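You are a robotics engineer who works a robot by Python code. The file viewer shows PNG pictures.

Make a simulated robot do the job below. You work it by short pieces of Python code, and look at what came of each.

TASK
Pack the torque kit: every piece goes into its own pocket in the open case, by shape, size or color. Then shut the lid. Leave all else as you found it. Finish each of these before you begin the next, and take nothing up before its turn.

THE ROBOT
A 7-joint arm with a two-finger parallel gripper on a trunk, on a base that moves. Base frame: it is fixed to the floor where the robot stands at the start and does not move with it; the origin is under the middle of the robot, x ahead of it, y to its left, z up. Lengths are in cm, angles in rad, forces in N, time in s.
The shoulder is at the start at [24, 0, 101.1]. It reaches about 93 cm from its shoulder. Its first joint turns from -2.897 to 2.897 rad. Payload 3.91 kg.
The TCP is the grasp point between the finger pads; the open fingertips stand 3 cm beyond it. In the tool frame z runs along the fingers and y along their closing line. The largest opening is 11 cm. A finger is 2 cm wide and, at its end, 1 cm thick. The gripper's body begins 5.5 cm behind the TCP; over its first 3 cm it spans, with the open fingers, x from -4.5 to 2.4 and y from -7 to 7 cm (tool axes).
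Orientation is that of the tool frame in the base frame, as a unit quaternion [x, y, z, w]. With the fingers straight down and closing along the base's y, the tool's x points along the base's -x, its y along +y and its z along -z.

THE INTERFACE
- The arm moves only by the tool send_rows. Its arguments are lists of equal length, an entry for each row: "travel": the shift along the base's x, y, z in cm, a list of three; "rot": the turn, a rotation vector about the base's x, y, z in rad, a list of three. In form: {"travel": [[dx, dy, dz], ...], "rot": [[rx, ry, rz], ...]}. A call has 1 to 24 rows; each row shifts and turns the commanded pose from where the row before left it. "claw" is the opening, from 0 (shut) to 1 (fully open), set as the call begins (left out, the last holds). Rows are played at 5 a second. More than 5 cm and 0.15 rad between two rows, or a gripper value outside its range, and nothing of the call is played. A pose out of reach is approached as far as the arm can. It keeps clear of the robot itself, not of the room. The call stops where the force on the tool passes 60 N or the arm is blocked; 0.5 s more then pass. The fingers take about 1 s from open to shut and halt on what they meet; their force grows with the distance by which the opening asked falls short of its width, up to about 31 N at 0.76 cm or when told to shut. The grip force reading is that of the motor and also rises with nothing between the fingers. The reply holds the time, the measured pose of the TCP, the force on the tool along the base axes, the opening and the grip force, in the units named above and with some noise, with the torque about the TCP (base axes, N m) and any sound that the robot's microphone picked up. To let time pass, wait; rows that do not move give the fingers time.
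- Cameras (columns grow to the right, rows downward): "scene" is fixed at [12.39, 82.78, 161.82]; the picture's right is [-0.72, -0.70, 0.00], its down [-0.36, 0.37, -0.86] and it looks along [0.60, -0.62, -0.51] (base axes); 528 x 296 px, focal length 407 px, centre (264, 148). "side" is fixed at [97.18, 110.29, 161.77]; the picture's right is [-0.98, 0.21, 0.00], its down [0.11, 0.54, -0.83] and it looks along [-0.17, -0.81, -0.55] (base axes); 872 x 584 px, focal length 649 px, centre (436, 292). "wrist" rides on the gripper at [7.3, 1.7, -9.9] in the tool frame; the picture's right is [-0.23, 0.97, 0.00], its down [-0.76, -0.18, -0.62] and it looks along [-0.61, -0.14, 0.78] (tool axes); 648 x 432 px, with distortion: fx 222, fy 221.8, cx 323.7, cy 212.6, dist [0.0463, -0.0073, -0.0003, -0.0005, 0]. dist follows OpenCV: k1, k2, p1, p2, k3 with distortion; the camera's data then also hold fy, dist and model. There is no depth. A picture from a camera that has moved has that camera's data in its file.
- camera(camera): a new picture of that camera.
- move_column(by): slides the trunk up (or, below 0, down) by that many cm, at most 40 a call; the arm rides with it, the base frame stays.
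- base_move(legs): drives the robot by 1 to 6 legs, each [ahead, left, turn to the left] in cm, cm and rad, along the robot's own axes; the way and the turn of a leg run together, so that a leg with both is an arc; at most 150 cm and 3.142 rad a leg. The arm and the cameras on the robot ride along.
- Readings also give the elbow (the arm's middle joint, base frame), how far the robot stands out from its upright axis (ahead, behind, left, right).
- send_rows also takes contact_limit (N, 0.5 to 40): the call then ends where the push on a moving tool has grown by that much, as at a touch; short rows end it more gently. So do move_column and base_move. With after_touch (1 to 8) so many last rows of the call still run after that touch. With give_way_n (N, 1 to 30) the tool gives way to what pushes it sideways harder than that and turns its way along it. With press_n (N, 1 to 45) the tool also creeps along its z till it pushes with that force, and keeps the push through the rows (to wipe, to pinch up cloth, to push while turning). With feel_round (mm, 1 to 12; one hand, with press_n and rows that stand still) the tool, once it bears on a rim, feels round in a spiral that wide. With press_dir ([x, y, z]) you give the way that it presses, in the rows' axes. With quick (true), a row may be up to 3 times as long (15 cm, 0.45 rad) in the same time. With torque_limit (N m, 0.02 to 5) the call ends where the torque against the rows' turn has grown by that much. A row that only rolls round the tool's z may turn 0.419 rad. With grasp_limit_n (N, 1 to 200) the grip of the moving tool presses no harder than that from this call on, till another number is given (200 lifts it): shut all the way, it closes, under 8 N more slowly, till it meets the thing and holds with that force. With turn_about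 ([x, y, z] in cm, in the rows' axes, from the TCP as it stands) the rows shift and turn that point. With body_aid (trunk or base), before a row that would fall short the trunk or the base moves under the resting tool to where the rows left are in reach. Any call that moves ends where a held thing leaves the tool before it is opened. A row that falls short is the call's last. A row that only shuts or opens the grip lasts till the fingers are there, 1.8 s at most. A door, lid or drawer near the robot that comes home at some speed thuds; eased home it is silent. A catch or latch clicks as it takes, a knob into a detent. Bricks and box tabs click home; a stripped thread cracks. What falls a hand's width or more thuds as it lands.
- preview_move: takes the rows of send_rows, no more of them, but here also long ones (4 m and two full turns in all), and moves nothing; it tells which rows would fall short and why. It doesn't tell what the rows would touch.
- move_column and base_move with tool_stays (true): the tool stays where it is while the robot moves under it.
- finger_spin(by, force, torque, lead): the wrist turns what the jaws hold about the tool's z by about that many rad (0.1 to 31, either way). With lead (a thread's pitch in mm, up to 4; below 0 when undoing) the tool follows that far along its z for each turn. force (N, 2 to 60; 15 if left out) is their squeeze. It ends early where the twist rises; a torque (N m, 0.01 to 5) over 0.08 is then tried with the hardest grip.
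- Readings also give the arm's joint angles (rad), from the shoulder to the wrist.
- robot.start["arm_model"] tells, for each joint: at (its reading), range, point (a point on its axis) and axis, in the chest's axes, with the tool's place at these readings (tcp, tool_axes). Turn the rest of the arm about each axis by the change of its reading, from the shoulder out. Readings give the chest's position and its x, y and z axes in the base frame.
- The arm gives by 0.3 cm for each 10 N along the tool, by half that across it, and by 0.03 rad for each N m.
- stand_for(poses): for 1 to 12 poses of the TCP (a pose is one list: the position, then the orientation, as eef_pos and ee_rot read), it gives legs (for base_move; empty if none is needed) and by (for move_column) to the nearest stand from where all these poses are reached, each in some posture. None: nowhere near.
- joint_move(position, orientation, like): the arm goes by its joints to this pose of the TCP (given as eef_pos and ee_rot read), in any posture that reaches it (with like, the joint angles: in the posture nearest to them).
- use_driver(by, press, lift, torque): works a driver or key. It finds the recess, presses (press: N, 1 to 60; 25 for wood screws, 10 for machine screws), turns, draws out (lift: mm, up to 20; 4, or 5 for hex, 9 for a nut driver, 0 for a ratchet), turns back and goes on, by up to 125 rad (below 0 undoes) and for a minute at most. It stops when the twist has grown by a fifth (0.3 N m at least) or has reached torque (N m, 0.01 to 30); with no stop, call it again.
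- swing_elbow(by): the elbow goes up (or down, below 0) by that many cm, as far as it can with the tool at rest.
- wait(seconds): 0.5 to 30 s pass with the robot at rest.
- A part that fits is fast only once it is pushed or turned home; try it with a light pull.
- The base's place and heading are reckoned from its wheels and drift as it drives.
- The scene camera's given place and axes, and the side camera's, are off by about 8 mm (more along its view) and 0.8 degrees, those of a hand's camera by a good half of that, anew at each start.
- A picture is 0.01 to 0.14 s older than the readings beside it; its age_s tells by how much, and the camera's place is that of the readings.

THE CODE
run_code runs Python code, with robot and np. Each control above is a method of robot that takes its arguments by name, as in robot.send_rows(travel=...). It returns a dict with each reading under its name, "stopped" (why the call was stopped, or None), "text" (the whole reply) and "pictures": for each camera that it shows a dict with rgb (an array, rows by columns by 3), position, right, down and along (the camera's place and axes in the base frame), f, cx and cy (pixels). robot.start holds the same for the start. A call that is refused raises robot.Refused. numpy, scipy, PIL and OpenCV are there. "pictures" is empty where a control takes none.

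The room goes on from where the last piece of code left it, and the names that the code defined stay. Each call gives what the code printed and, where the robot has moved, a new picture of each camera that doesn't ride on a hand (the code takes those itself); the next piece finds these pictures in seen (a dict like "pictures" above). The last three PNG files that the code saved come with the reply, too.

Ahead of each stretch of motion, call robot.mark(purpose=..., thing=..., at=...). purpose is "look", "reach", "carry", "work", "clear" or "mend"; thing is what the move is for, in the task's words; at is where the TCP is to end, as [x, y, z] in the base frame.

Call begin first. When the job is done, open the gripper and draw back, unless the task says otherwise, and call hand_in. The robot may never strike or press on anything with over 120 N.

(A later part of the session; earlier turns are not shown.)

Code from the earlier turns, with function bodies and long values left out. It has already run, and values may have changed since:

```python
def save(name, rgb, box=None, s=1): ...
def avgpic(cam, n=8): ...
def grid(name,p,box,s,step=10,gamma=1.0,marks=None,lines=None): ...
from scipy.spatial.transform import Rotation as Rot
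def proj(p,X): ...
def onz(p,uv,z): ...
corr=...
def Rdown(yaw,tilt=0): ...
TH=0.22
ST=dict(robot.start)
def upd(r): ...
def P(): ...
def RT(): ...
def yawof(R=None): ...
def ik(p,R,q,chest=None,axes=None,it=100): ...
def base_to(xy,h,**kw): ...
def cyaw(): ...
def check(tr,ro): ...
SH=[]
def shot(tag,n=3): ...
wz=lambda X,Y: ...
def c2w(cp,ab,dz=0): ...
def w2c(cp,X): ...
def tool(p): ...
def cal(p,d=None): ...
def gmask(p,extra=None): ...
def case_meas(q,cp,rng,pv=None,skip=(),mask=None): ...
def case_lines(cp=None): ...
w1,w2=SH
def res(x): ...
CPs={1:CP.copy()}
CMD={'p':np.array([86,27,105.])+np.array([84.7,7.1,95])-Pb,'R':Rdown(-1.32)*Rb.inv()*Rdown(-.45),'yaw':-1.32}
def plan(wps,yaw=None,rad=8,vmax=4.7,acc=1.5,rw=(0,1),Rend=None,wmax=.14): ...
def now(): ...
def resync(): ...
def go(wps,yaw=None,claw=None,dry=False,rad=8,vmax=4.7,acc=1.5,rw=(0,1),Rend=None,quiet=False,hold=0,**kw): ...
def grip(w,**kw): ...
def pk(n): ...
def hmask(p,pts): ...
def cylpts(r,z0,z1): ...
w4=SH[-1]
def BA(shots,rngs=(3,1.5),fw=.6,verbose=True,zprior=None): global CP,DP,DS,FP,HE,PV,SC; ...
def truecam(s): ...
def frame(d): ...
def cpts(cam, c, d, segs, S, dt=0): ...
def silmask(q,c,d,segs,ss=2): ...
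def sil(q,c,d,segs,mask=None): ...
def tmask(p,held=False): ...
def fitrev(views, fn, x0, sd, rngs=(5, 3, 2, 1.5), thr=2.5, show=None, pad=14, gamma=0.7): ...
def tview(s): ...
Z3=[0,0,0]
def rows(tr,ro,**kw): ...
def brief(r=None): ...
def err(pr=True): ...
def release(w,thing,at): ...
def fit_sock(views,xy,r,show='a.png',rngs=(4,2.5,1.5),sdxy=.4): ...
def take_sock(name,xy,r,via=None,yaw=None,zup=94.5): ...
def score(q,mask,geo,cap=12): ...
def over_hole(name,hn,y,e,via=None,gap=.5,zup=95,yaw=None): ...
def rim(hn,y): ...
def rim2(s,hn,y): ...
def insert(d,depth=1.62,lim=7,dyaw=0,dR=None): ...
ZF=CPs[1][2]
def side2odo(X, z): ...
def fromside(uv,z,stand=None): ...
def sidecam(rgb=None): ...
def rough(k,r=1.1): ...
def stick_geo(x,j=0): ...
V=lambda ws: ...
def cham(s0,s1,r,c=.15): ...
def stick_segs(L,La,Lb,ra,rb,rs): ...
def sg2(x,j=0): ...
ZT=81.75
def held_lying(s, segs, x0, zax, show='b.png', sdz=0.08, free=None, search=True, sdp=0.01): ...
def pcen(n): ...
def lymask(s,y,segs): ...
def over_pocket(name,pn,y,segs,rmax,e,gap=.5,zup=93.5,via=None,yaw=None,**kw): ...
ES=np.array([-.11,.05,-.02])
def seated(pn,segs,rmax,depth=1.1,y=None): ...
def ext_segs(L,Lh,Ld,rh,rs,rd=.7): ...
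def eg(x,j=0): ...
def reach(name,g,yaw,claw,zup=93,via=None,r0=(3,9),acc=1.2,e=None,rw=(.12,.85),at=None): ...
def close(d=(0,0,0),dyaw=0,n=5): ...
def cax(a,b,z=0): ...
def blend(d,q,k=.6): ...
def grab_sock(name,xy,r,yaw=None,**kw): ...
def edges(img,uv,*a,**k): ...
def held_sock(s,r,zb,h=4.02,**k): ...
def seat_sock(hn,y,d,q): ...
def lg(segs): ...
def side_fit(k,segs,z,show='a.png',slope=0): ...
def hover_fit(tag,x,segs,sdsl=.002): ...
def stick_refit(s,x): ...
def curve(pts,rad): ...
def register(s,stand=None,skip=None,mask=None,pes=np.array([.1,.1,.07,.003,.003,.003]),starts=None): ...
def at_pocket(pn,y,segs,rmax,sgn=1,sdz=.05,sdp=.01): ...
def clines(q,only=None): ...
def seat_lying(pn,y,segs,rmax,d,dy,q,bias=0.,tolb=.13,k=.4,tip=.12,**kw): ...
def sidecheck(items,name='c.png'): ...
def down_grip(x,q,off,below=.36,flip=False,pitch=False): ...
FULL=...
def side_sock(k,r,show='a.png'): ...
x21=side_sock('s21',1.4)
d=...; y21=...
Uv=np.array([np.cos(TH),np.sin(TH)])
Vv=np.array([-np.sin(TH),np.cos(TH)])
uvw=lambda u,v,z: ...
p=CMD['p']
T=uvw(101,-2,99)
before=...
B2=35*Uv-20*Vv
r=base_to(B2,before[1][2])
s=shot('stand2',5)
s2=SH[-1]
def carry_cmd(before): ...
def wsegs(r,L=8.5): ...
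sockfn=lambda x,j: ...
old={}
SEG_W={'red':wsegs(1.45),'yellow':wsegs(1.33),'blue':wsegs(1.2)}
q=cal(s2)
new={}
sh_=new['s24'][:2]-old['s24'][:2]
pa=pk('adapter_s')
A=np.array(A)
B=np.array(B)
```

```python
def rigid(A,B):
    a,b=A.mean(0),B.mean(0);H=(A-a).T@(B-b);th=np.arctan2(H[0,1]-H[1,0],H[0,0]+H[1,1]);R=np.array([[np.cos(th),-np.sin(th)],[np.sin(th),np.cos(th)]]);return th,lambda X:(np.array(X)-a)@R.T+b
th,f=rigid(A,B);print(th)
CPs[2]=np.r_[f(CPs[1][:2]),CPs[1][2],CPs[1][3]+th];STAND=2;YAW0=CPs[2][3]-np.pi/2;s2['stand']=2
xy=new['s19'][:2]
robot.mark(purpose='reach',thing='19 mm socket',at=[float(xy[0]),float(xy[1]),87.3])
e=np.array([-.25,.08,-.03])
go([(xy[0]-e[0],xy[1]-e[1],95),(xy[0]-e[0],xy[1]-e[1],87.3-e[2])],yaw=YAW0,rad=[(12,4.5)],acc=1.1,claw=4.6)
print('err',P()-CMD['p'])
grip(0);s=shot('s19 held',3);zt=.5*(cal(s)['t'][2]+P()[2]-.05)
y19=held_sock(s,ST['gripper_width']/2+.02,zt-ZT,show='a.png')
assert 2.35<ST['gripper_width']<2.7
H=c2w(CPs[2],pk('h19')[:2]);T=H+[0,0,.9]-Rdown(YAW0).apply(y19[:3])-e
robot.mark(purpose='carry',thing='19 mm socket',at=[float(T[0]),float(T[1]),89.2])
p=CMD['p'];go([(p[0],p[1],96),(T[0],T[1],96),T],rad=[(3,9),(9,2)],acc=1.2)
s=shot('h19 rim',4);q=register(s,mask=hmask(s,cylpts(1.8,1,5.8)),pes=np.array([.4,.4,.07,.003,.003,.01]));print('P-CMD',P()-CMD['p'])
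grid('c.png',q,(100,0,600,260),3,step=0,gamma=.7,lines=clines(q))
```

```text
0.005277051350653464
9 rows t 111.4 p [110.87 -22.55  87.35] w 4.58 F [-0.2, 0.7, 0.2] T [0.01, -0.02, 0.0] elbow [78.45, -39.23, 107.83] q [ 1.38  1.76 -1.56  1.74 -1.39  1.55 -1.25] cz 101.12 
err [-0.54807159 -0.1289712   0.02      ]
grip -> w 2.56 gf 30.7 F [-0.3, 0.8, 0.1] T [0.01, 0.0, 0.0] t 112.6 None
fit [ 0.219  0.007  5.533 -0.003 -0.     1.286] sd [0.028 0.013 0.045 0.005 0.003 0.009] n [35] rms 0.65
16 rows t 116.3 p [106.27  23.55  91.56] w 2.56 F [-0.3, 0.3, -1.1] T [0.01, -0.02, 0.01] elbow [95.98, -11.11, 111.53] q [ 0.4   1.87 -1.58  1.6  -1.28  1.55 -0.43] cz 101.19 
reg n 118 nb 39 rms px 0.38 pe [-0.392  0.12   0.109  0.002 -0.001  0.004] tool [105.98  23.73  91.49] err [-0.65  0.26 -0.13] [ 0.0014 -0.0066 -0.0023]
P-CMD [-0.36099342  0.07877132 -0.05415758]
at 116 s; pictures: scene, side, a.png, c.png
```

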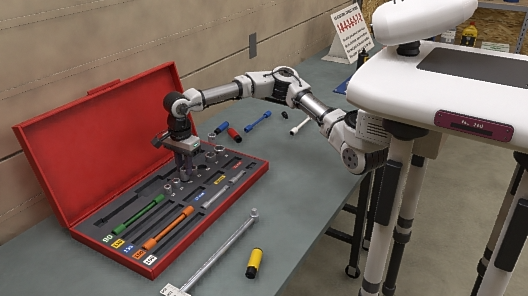

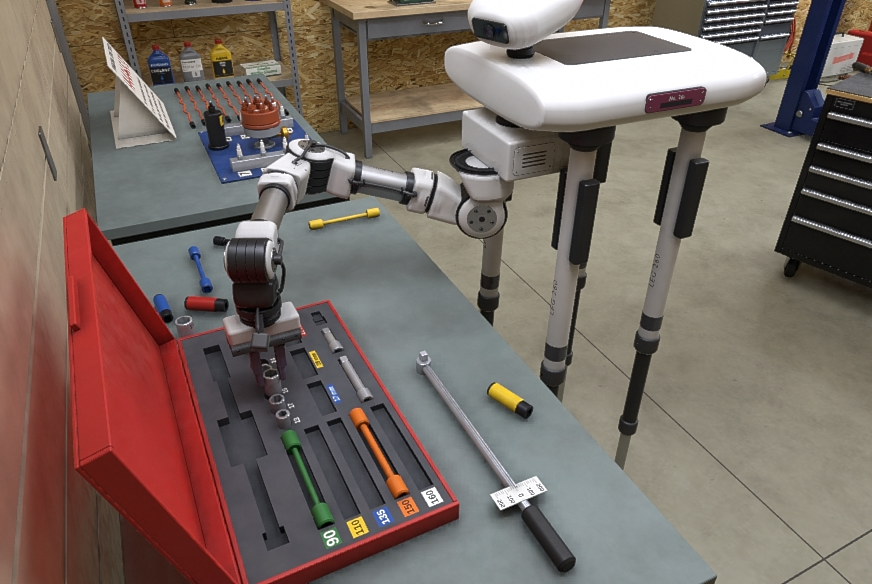

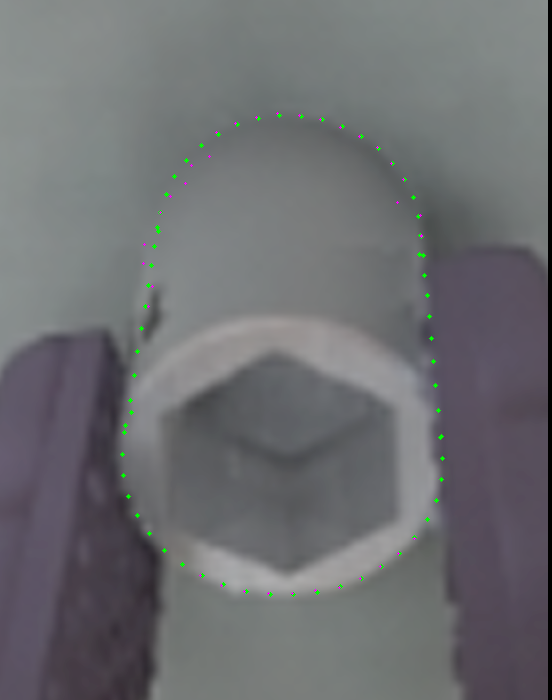

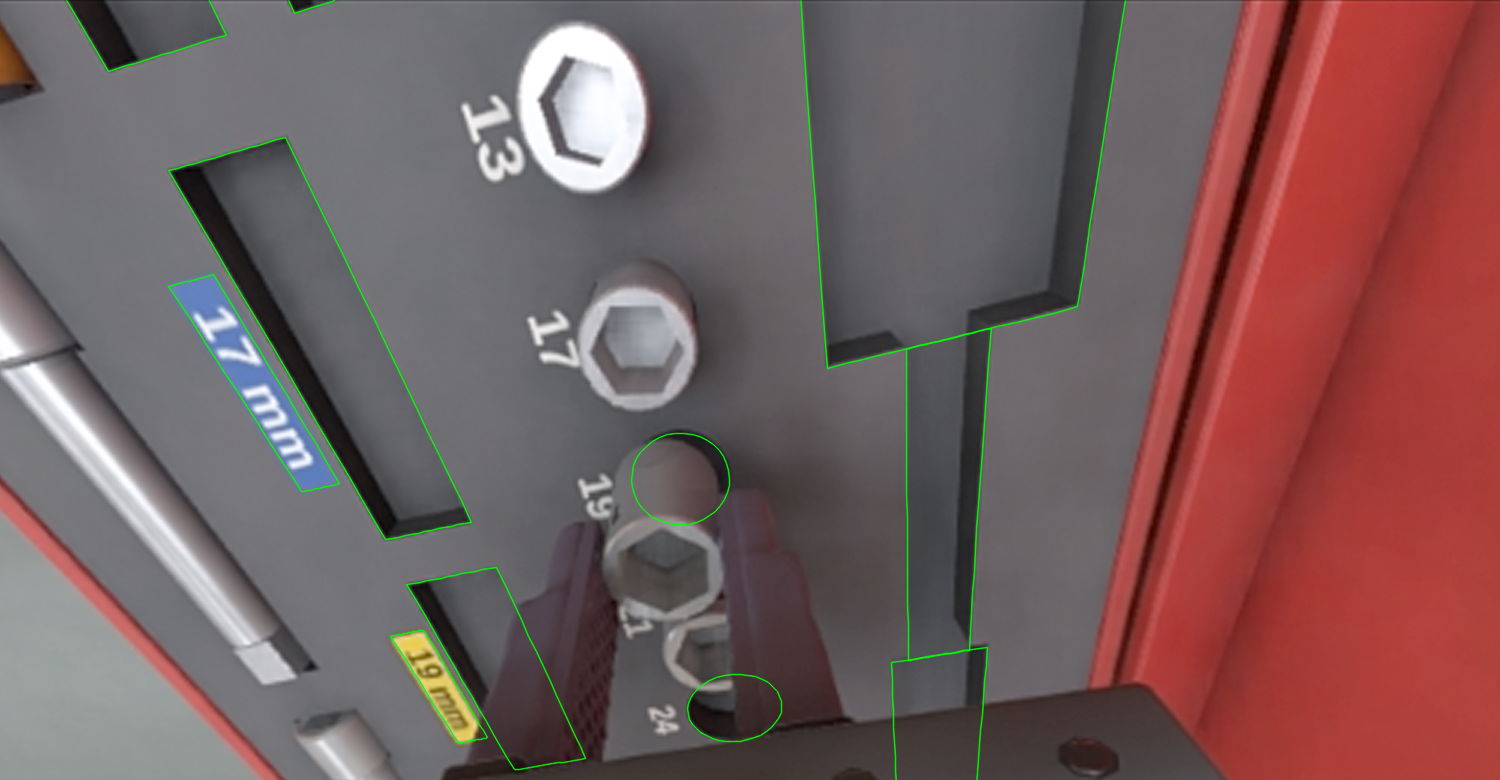

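```python
def shift_case(s,k=1.,mean=np.array([-.08,.04,0])):
    global YAW0
    pe=s['pe'];cp=CPs[STAND].copy();c=np.array(s['position'][:2]);th=-pe[5]*k;R=np.array([[np.cos(th),-np.sin(th)],[np.sin(th),np.cos(th)]])
    cp[:2]=R@(cp[:2]-c)+c-k*(pe[:2]-mean[:2]);cp[3]+=th;CPs[STAND]=cp;YAW0=cp[3]-np.pi/2;print('case',cp.round(4))
shift_case(s);CMD['p']=CMD['p']+[-.3,-.03,0]
d,y19=rim('h19',y19);q=truecam(SH[-1])
def seat_sock(hn,y,d,q):
    if np.hypot(*d[:2])>.13:
        dd=blend(d,q,.45);a=max(-d[2]-.2,.1)
        rows([[float(dd[0]*.6),float(dd[1]*.6),-a*.55],[float(dd[0]*.4),float(dd[1]*.4),-a*.45]],[Z3]*2,contact_limit=6);brief()
        d,y=rim(hn,y);q=truecam(SH[-1])
        if np.hypot(*d[:2])>.2: print('not yet');return d,y,q,False
    dd=blend(d,q,.3);rest=-d[2]+1.66
    st=[.08,.2]+[(rest-.28-.25)/3]*3+[.25];tr=[[0,0,-float(v)] for v in st];tr[0][:2]=map(float,dd[:2])
    r=rows(tr,[Z3]*len(tr),contact_limit=7);brief(r)
    s=shot(hn+' in',3);q=register(s,mask=hmask(s,cylpts(y[5]+.4,1.0,5.5)));bot=q['t']+q['Rm']@y[:3];d=c2w(CPs[STAND],pk(hn)[:2])-bot;print('to hole',d.round(2))
    grid('c.png',q,(240,100,420,250),5,step=0,gamma=.7)
    return d,y,q,d[2]>1.2
d,y19,q,ok=seat_sock('h19',y19,d,q);print(ok)
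```

```text
case [94.8292 -3.2004 85.1512  0.2506]
reg n 122 nb 41 rms px 0.40 pe [-0.083  0.036  0.114  0.002 -0.001 -0.   ] tool [106.26  23.64  91.49] err [-0.07  0.2  -0.12] [ 0.0015 -0.0069 -0.0067]
fit [ 0.218 -0.016  5.535 -0.002 -0.001  1.295] sd [0.016 0.008 0.02  0.005 0.003 0.007] n [37] rms 0.61
to hole [ 0.387 -0.176 -0.803]
t 117.1 p [106.74  23.43  91.08] w 2.56 F [-1.1, -0.5, -0.9] T [0.03, 0.01, 0.0] elbow [96.44, -11.2, 111.32] q [ 0.4   1.86 -1.59  1.59 -1.29  1.55 -0.44] cz 101.19 
reg n 119 nb 40 rms px 0.41 pe [-0.052 -0.021  0.043  0.    -0.001 -0.001] tool [106.72  23.47  90.97] err [-0.01  0.13 -0.04] [ 0.0014 -0.0057 -0.0058]
fit [ 0.218 -0.039  5.539 -0.005 -0.001  1.304] sd [0.016 0.009 0.02  0.005 0.003 0.007] n [37] rms 0.67
to hole [-0.05   0.008 -0.281]
t 118.5 p [106.82  23.41  90.77] w 2.56 F [0.4, 1.1, 0.1] T [0.01, -0.06, 0.02] elbow [96.17, -11.29, 111.26] q [ 0.41  1.86 -1.59  1.59 -1.29  1.54 -0.44] cz 101.18 STOP stopped in row 4: the force on the tool changed by as much a
reg n 114 nb 36 rms px 0.28 pe [-0.048  0.027 -0.046  0.002  0.001  0.001] tool [106.71  23.36  90.73] err [-0.01 -0.01 -0.04] [ 0.0029 -0.007  -0.0062]
to hole [-0.04  0.11 -0.04]
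False
at 118 s; pictures: scene, side, b.png, c.png
```

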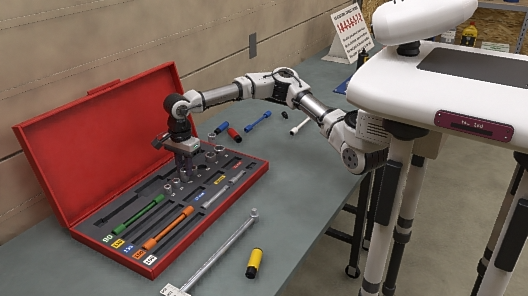

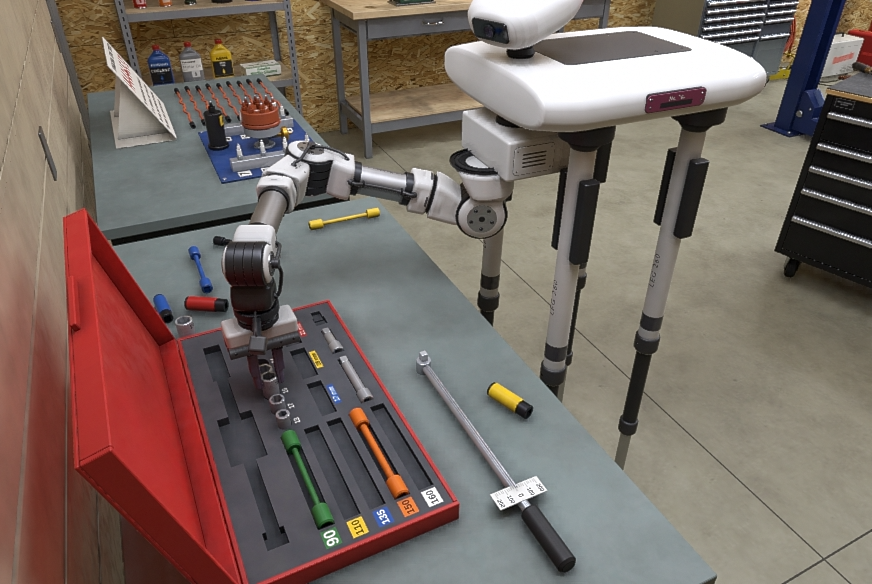

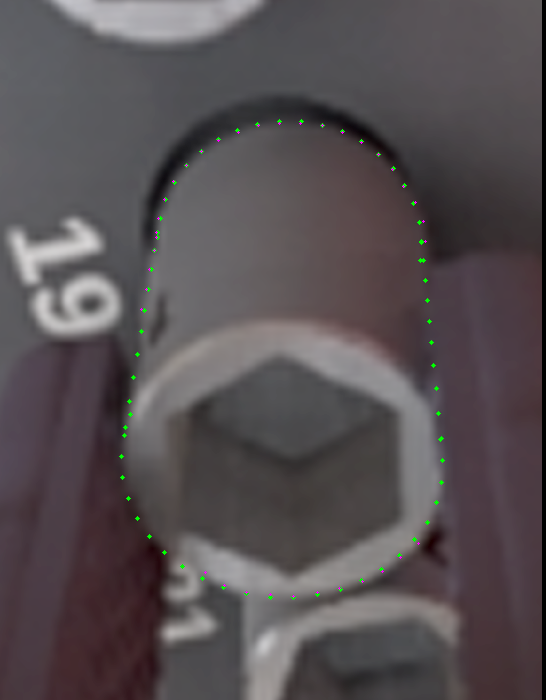

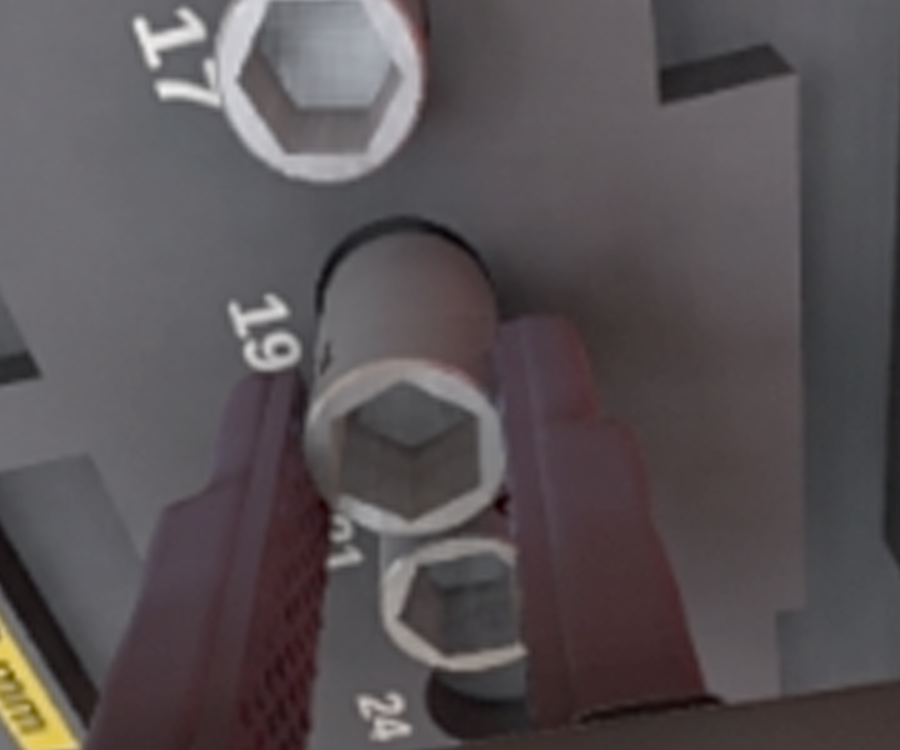

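```python
robot.mark(purpose='mend',thing='19 mm socket',at=[106.65,23.5,89.1])
def retry_sock(hn,y,d):
    tr=[[d[0]*.6,d[1]*.6,.04],[d[0]*.5,d[1]*.5,0],[0,0,-.1],[0,0,-.25],[0,0,-.38],[0,0,-.38],[0,0,-.38],[0,0,-.25]]
    r=rows([list(map(float,t)) for t in tr],[Z3]*len(tr),contact_limit=7);brief(r)
    s=shot(hn+' in',3);q=register(s,mask=hmask(s,cylpts(y[5]+.4,1.0,5.5)));bot=q['t']+q['Rm']@y[:3];d=c2w(CPs[STAND],pk(hn)[:2])-bot;print('to hole',d.round(2))
    grid('c.png',q,(240,100,420,250),5,step=0,gamma=.7)
    return d,y,q,d[2]>1.2
d,y19,q,ok=retry_sock('h19',y19,d+[0,.02,0]);print(ok)
```

```text
t 120.4 p [106.69  23.43  89.11] w 2.56 F [-0.4, 0.2, 0.1] T [0.01, 0.01, -0.01] elbow [96.45, -11.22, 110.64] q [ 0.4   1.84 -1.61  1.6  -1.31  1.52 -0.44] cz 101.19 
reg n 101 nb 33 rms px 0.30 pe [-0.035 -0.017 -0.029  0.002 -0.001  0.   ] tool [106.64  23.52  89.12] err [-0.03  0.02  0.05] [ 0.0025 -0.0059 -0.0048]
to hole [ 0.03 -0.05  1.57]
True
at 120 s; pictures: scene, side, c.png
```

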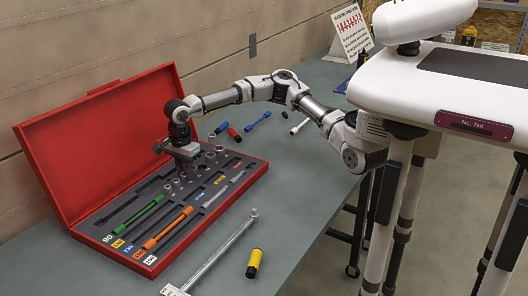

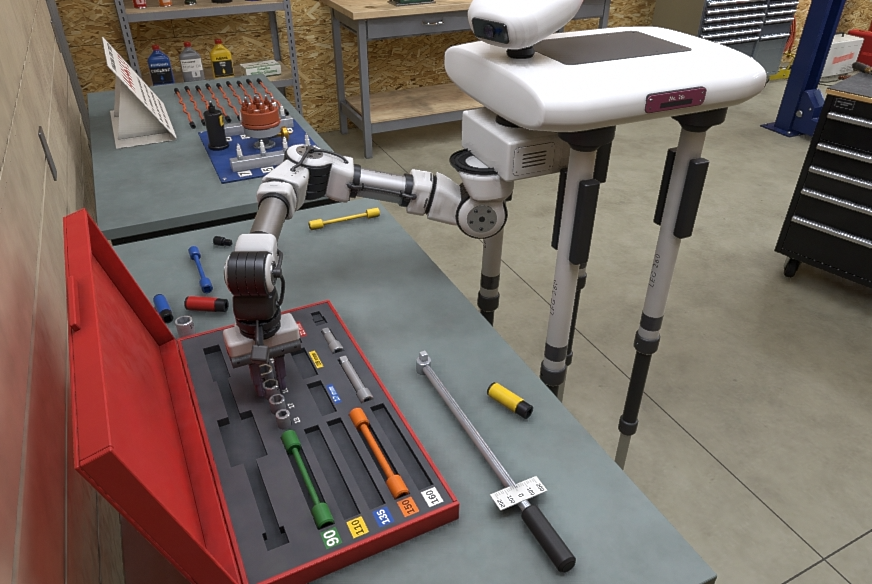

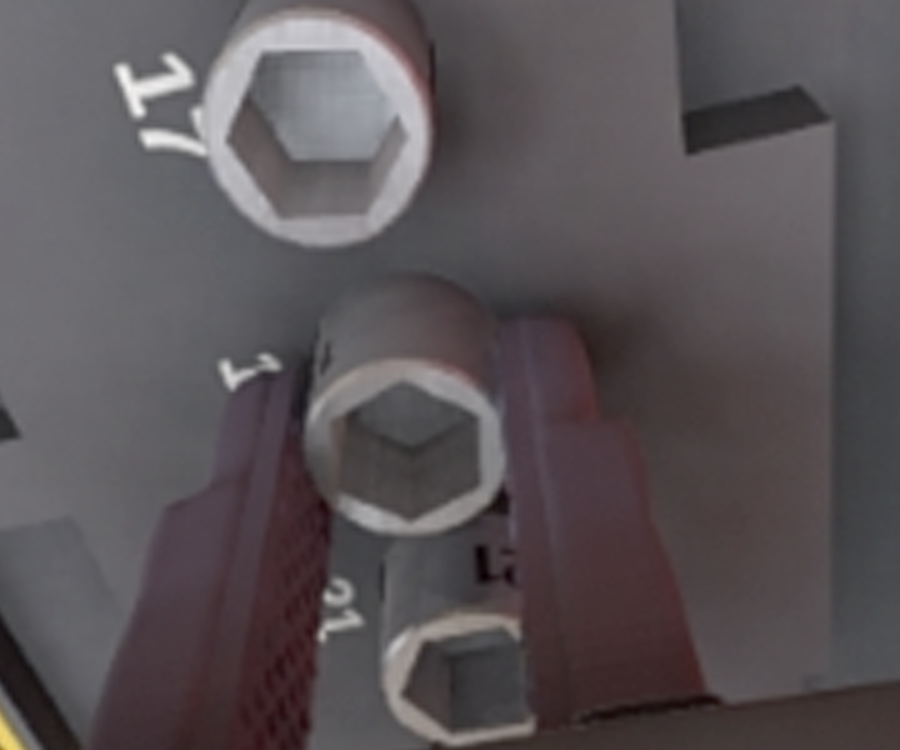

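```python
ES=np.array([-.03,.02,0.]);EF=np.array([-.05,.02,-.02])
def boxpts(x0,x1,y0,y1,z0,z1,n=5): return np.array([(x,y,z) for x in np.linspace(x0,x1,n) for y in np.linspace(y0,y1,n) for z in np.linspace(z0,z1,3)])
HAND=np.vstack([boxpts(-2.5,2.5,-7,7,-5.5,-8.5,9),boxpts(-4.5,0,-3,3,-5.5,-11),boxpts(-3.2,3.2,-6.2,6.2,-8.5,-12.5,9),boxpts(6.3,10.8,.3,4,-9.3,-13.8),np.array(cylpts(5.3,-12.5,-16)),np.array(cylpts(7.2,-16,-25)),boxpts(-1,1,-4.5,4.5,3,-5)])
HINGE=np.array([30.4,85.4]);LEAN=np.radians(14.8)
def lid_clear(p,R):
    X=R.apply(HAND)+p;ab=w2c(CPs[STAND],X);da=ab[:,0]-HINGE[0];dz=X[:,2]-HINGE[1]
    l=da*np.sin(LEAN)+dz*np.cos(LEAN);n=da*np.cos(LEAN)-dz*np.sin(LEAN)
    D=np.c_[np.maximum(-l,l-30.5),np.maximum(-n,n-4.5),np.maximum(-ab[:,1],ab[:,1]-57.3)]
    return (np.linalg.norm(np.maximum(D,0),axis=1)+np.minimum(D.max(1),0)).min()
def path_clear(wps,**k):
    tr,ro,_=plan(wps,**k);p=CMD['p'].copy();R=CMD['R'];c=[]
    for a,b in zip(tr,ro):
        for _ in range(2):p=p+np.array(a)/2;R=Rot.from_rotvec(np.array(b)/2)*R;c.append(lid_clear(p,R))
    print('lid clearance min %.1f end %.1f'%(min(c),c[-1]));return min(c)
cw=lambda a,b,z:c2w(CPs[STAND],(a,b),z-CPs[STAND][2])
ab24=.5*(w2c(CPs[1],old['s24'][:2])+w2c(CPs[2],new['s24'][:2]+[.2,-.08]));print(ab24,w2c(CPs[1],old['s24'][:2]))
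p=CMD['p']
for dyw in(0,.1,.2):
    path_clear([(p[0],p[1],94.5),cw(20,ab24[1]-.2,94.5),cw(ab24[0],ab24[1]-.1,94),cw(ab24[0],ab24[1]-.1,87.3)],yaw=YAW0+dyw,rad=[(3.5,7),(13,4),(4,4)])
qs=sidecam();lp=lambda l,n,b:cw(HINGE[0]+l*np.sin(LEAN)+n*np.cos(LEAN),b,HINGE[1]+l*np.cos(LEAN)-n*np.sin(LEAN))
grid('a.png',qs,(40,190,280,584),3,gamma=.8,lines=[proj(qs,[lp(0,0,0),lp(30.3,0,0),lp(30.3,0,57.2),lp(0,0,57.2)]),proj(qs,[lp(30.3,0,0),lp(30.3,4.2,0),lp(30.3,4.2,57.2),lp(30.3,0,57.2)])])
```

```text
[28.33929978 -5.22469511] [28.34252402 -5.32006511]
lid clearance min 1.0 end 1.0
lid clearance min 1.5 end 1.5
lid clearance min 1.0 end 1.0
at 120 s; pictures: a.png
```

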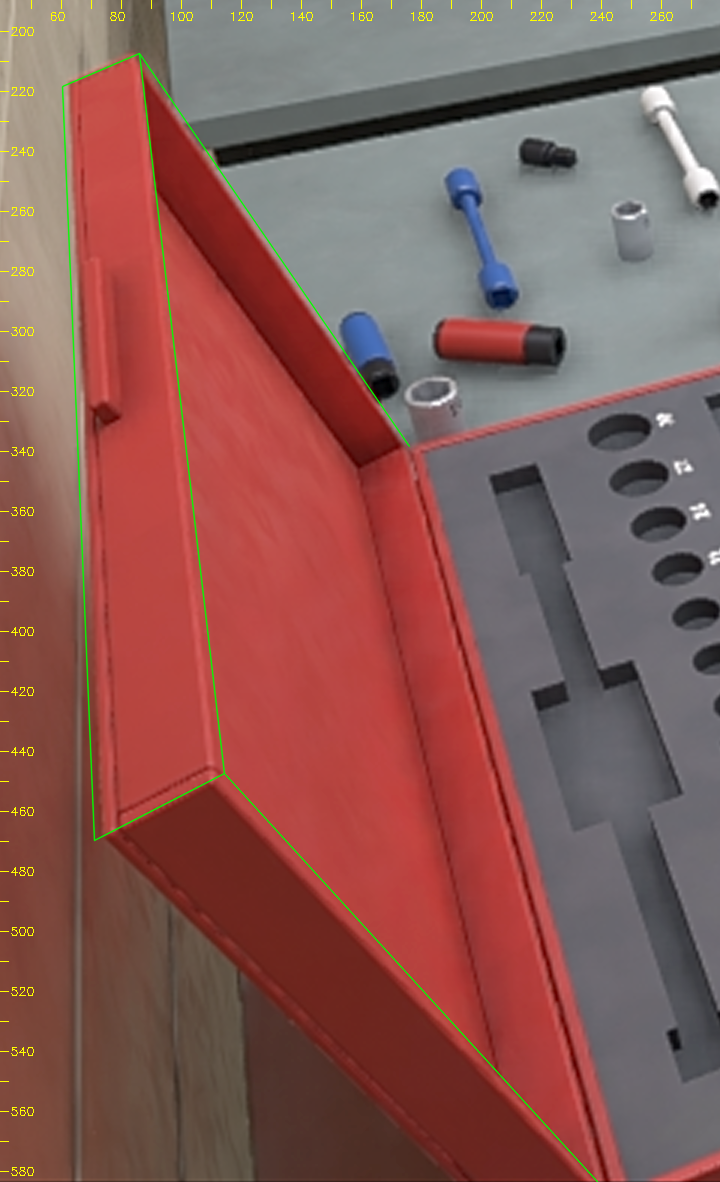

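```python
release(4.0,'19 mm socket',CMD['p']+[0,0,5]);FULL.append('h19')
G=cw(ab24[0],ab24[1]-.1,87.3);robot.mark(purpose='reach',thing='24 mm socket',at=[float(v) for v in G]);p=CMD['p']
go([(p[0],p[1],94.5),cw(20,ab24[1]-.2,94.5),cw(ab24[0],ab24[1]-.1,94),cw(ab24[0],ab24[1]-.1,90.3)],yaw=YAW0+.1,rad=[(3.5,7),(13,4),(4,2.5)],acc=1.1,claw=5.0,rw=(.1,.8))
s=shot('s24 hover',3);q=register(s)
x24=fitrev([(q,tmask(s))],sockfn,[*cw(*ab24,0)[:2],ZT,85.75,1.58],[.4,.4,.01,.02,.05],rngs=(5,3,2,1.5))
print('in tool',q['Rm'].T@(np.r_[x24[:2],85.75]-q['t']))
save('a.png',s['rgb'],(0,0,648,300),2.4)
grid('b.png',avgpic('side',3),(100,170,280,380),5,step=0,gamma=.8);grid('c.png',avgpic('scene',3),(150,50,290,170),7,step=0,gamma=.8)
```

```text
grip -> w 3.94 gf 0.0 F [-0.6, -0.2, -0.4] T [0.0, -0.02, 0.01] t 121.1 None
13 rows t 124.1 p [123.47  -1.38  90.31] w 4.95 F [-0.3, 0.2, -0.3] T [0.01, 0.0, -0.03] elbow [93.94, -22.41, 107.97] q [ 0.72  1.77 -1.59  1.23 -1.38  1.62 -1.2 ] cz 101.19 
reg n 0 nb 0 rms px 0.00 pe [0. 0. 0. 0. 0. 0.] tool [123.6   -1.45  90.28] err [-0.01 -0.12 -0.02] [-0.0033 -0.0006 -0.0066]
fit [123.437  -1.152  81.75   85.751   1.596] sd [0.006 0.011 0.01  0.019 0.006] n [63] rms 0.76
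in tool [ 0.35047251 -0.04771184  4.53155798]
at 124 s; pictures: scene, side, a.png, b.png, c.png
```

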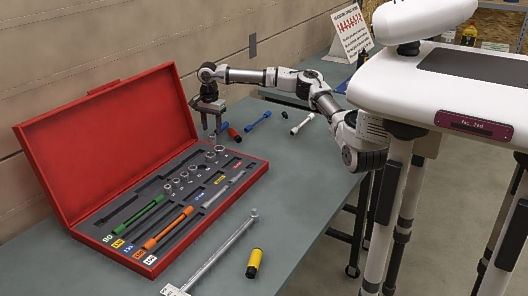

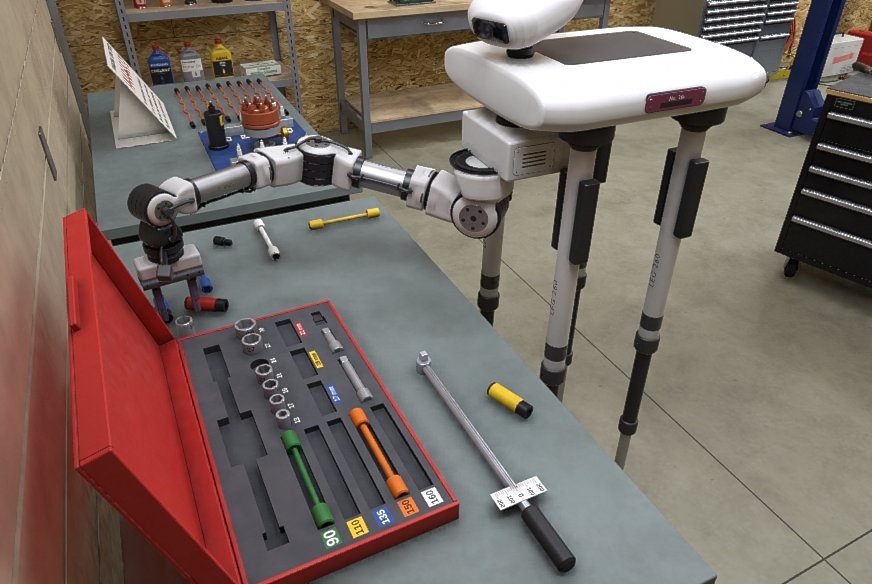

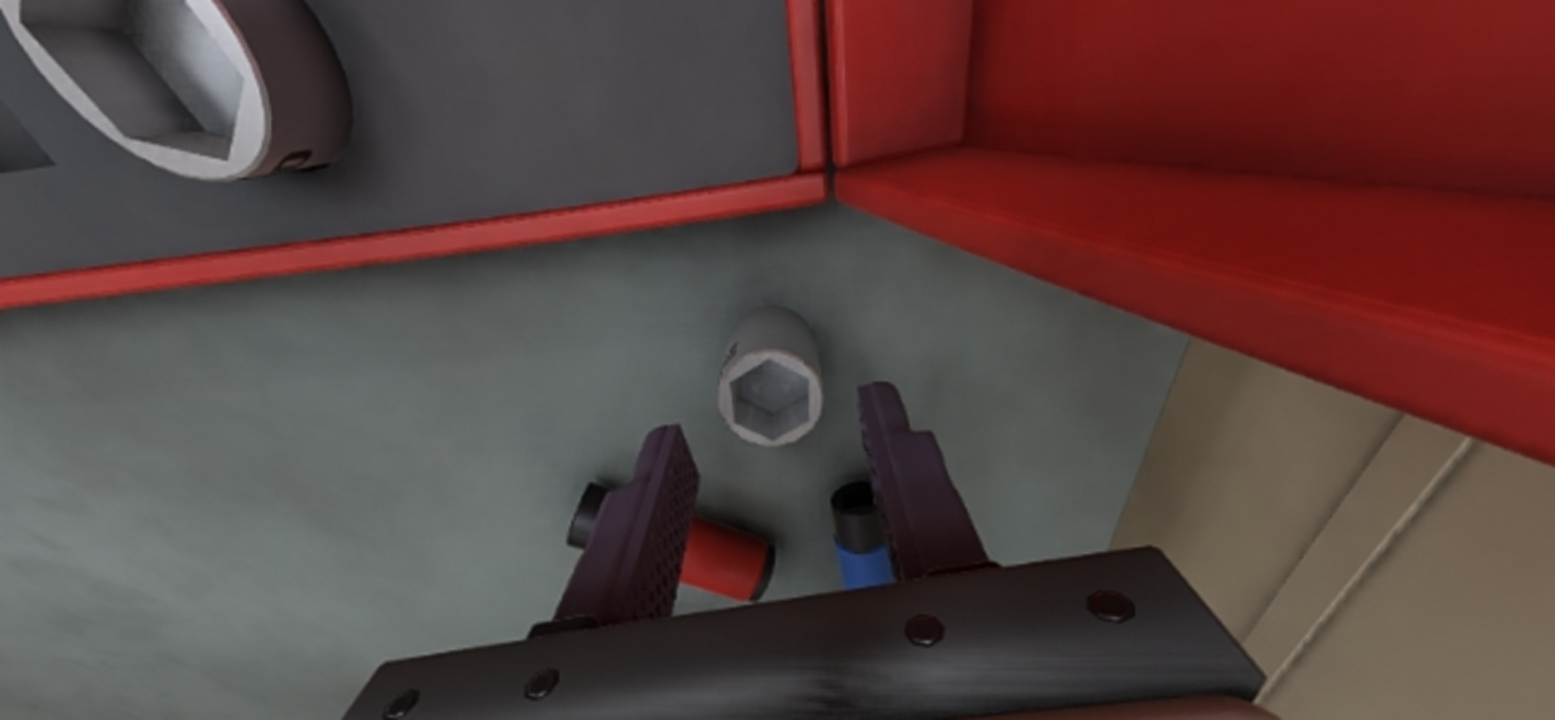

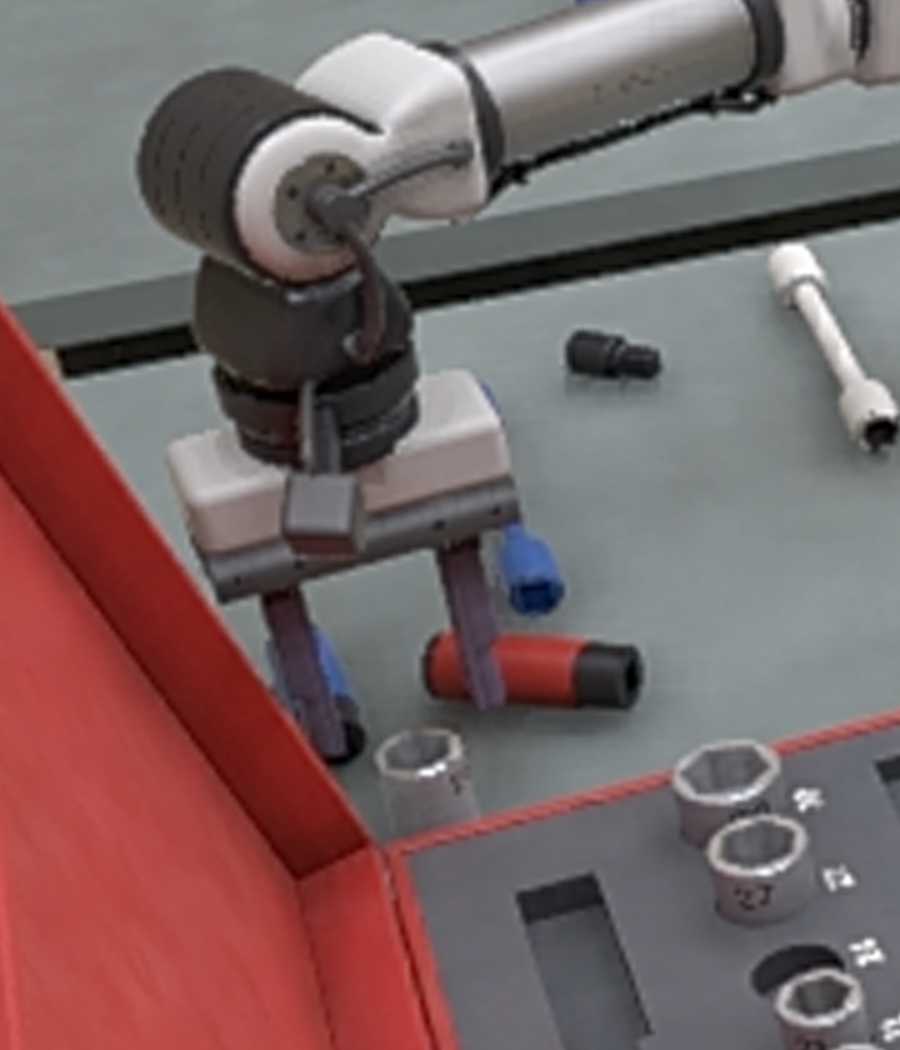

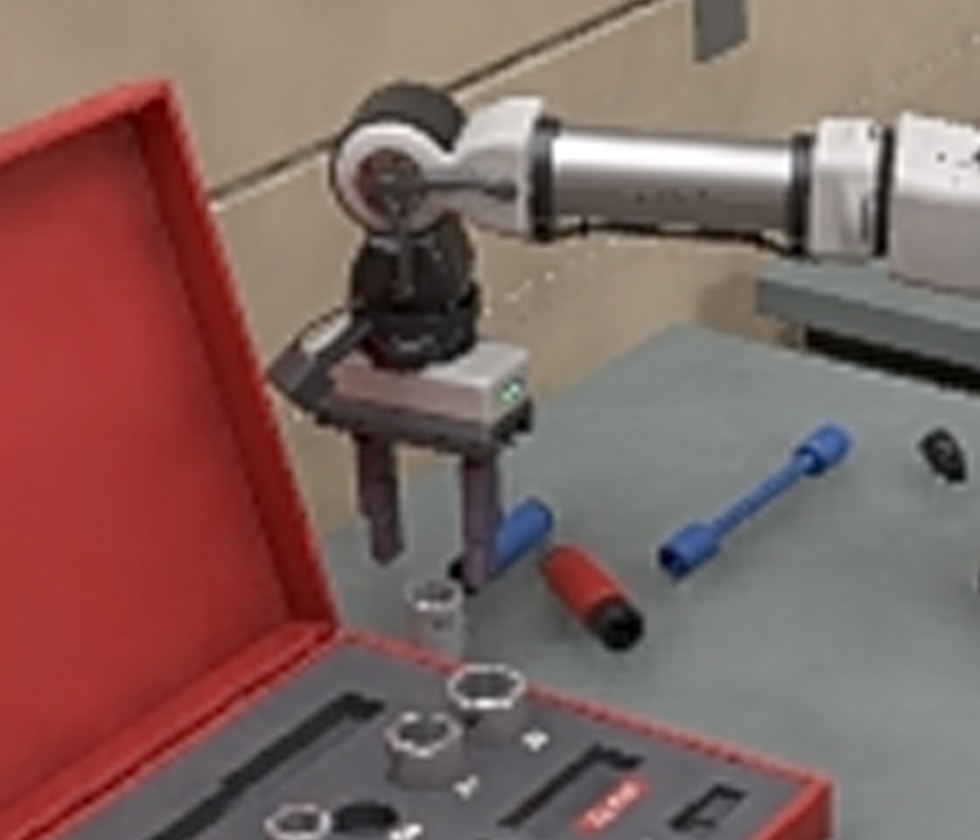

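```python
r=go([CMD['p']+cax(-.03,.08,-3.0)],acc=.7,contact_limit=8)
assert not r['stopped']
grip(0);s=shot('s24 held',3);zt=.5*(cal(s)['t'][2]+P()[2]-.05)
y24=held_sock(s,ST['gripper_width']/2+.03,zt-ZT,show='a.png')
assert 3.0<ST['gripper_width']<3.3
H=c2w(CPs[2],pk('h24')[:2]);T=H+[0,0,.6]-Rdown(YAW0).apply(y24[:3])-ES;p=CMD['p']
wp=[(p[0],p[1],95.7),cw(19,ab24[1]+.3,95.7),(T[0],T[1],95.7),T];rad=[(4,3.5),(4,9),(7,2.2)]
assert path_clear(wp,yaw=YAW0,rad=rad,rw=(.3,.85))>1.2
robot.mark(purpose='carry',thing='24 mm socket',at=[float(T[0]),float(T[1]),89.1])
go(wp,yaw=YAW0,rad=rad,rw=(.3,.85),acc=1.1)
d,y24=rim('h24',y24);q=truecam(SH[-1])
```

```text
4 rows t 125.8 p [123.58  -1.36  87.4 ] w 4.95 F [0.4, -0.8, -0.2] T [-0.02, 0.03, 0.0] elbow [94.44, -22.61, 106.64] q [ 0.73  1.73 -1.61  1.25 -1.41  1.58 -1.19] cz 101.19 
grip -> w 3.14 gf 31.2 F [-0.4, 0.7, 0.1] T [0.02, -0.02, 0.04] t 126.7 None
fit [ 0.322 -0.025  5.535 -0.003 -0.     1.6  ] sd [0.028 0.012 0.044 0.006 0.003 0.009] n [38] rms 0.68
lid clearance min 1.4 end 8.0
12 rows t 129.4 p [108.88  14.7   91.21] w 3.14 F [-1.2, -0.3, -1.0] T [-0.01, 0.0, 0.02] elbow [94.85, -18.36, 111.48] q [ 0.62  1.86 -1.56  1.68 -1.29  1.55 -0.56] cz 101.19 
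reg n 120 nb 47 rms px 0.44 pe [-0.164 -0.091  0.082 -0.001 -0.003  0.   ] tool [109.02  14.7   91.1 ] err [ 0.09 -0.04 -0.18] [-0.0018 -0.0073 -0.0033]
fit [ 0.312 -0.05   5.539 -0.005 -0.001  1.607] sd [0.015 0.009 0.019 0.005 0.003 0.007] n [41] rms 0.67
to hole [-0.139  0.089 -0.412]
at 129 s; pictures: scene, side, a.png, b.png, c.png
```

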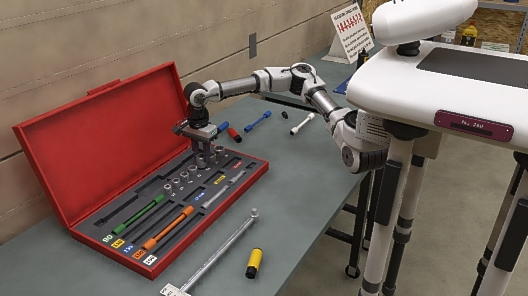

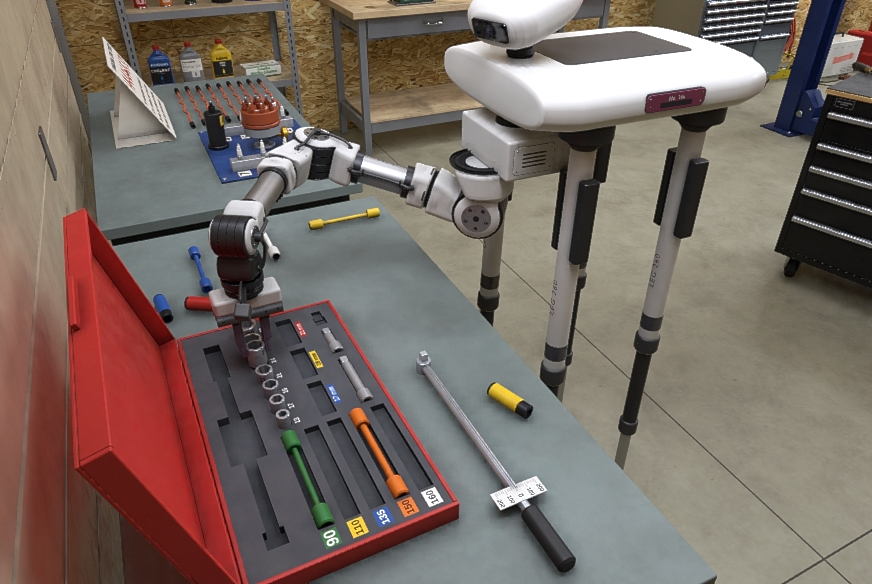

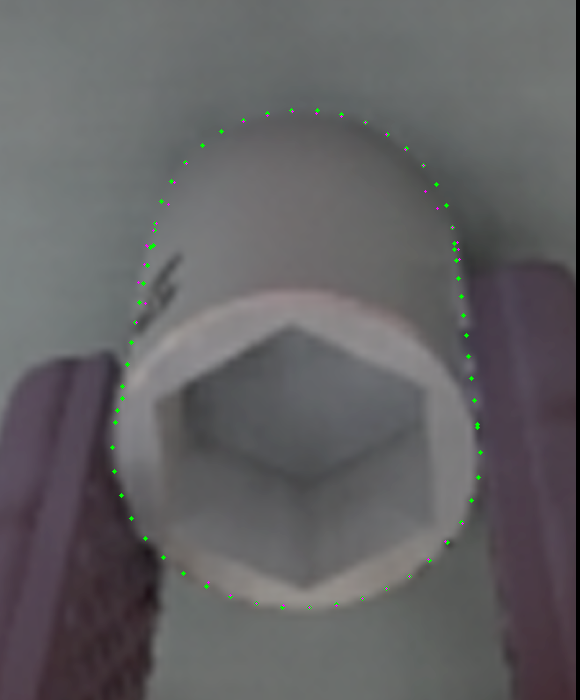

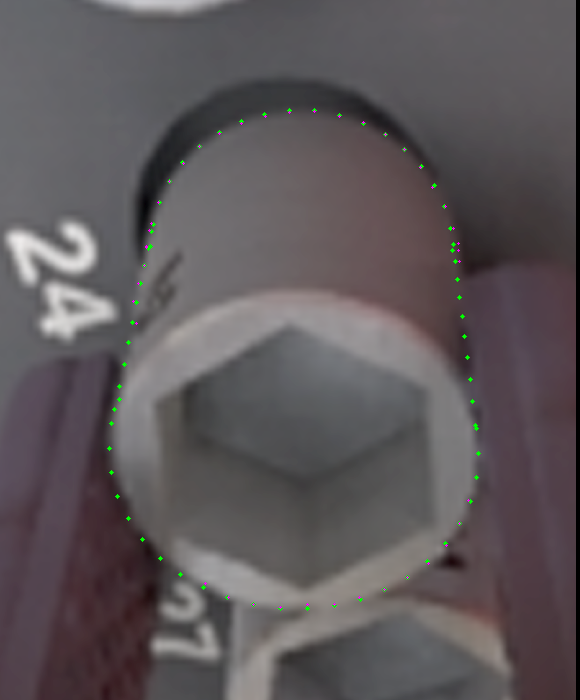

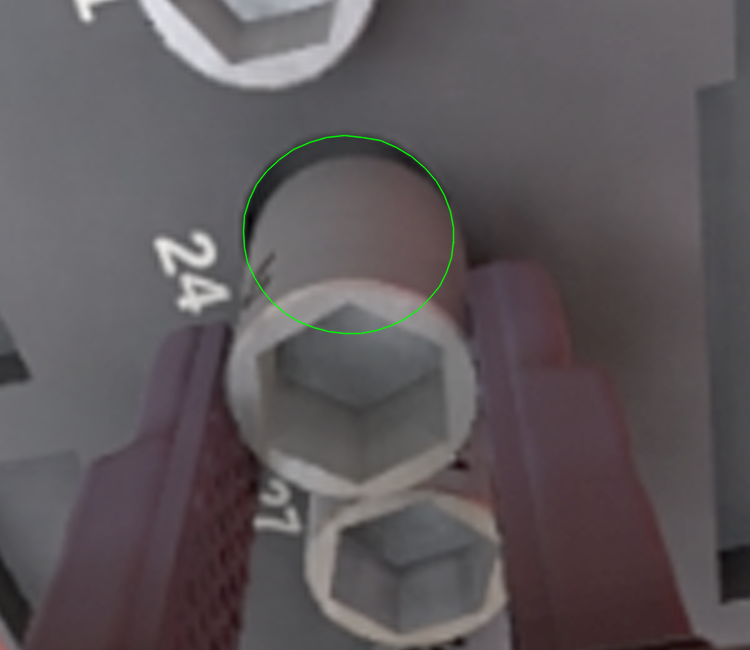

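```python
d,y24,q,ok=seat_sock('h24',y24,d+[0,.02,0],q);print(ok)
print(pk('adapter_h'),pk('adapter_s'))
def ad_segs(L=4.45,Lh=2.4,rh=1.1,rd=.72): return [(-L/2,L/2-Lh,rd)]+cham(L/2-Lh,L/2,rh,.1)
c,a,L=rough('adapter');a-=np.pi
xa=fitrev([(sidecam(),None)],lambda x,j:(np.array([x[0],x[1],ZT+1.1]),[np.cos(x[2]),np.sin(x[2]),0],ad_segs(*x[3:7])),[c[0],c[1],a,4.45,2.4,1.1,.72],[.4,.4,.15,.1,.3,.04,.1],rngs=(3,2,1.5),show='a.png',gamma=.5)
```

```text
t 130.2 p [108.9   14.75  91.01] w 3.14 F [0.9, -0.3, -2.6] T [0.0, 0.0, 0.01] elbow [94.43, -18.48, 111.24] q [ 0.62  1.86 -1.56  1.69 -1.29  1.55 -0.55] cz 101.19 
reg n 118 nb 47 rms px 0.45 pe [-0.094  0.009  0.025  0.    -0.004  0.   ] tool [108.82  14.74  90.91] err [-0.02 -0.09 -0.17] [-0.0005 -0.0078 -0.0035]
fit [ 0.302 -0.036  5.542 -0.006 -0.     1.614] sd [0.015 0.008 0.019 0.005 0.003 0.007] n [40] rms 0.58
to hole [ 0.039  0.055 -0.213]
t 131.8 p [108.83  14.75  89.18] w 3.14 F [-0.7, 0.0, -2.0] T [-0.04, 0.05, -0.01] elbow [94.98, -18.3, 110.31] q [ 0.62  1.83 -1.58  1.7  -1.32  1.52 -0.55] cz 101.19 
reg n 103 nb 39 rms px 0.49 pe [-0.043  0.024  0.176 -0.001 -0.004  0.001] tool [108.88  14.82  89.16] err [ 0.   -0.03 -0.04] [-0.0007 -0.0068 -0.0032]
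to hole [-0.02 -0.02  1.53]
True
[2.87029495 5.19746861 4.99518973 7.53903603] [3.09802879 4.96319293 2.86611426 4.99519125]
fit [118.441 -37.743  -0.54    4.228   2.264   1.118   0.771] sd [0.018 0.027 0.014 0.042 0.052 0.014 0.024] n [122] rms 0.46
at 132 s; pictures: scene, side, b.png, c.png, a.png
```

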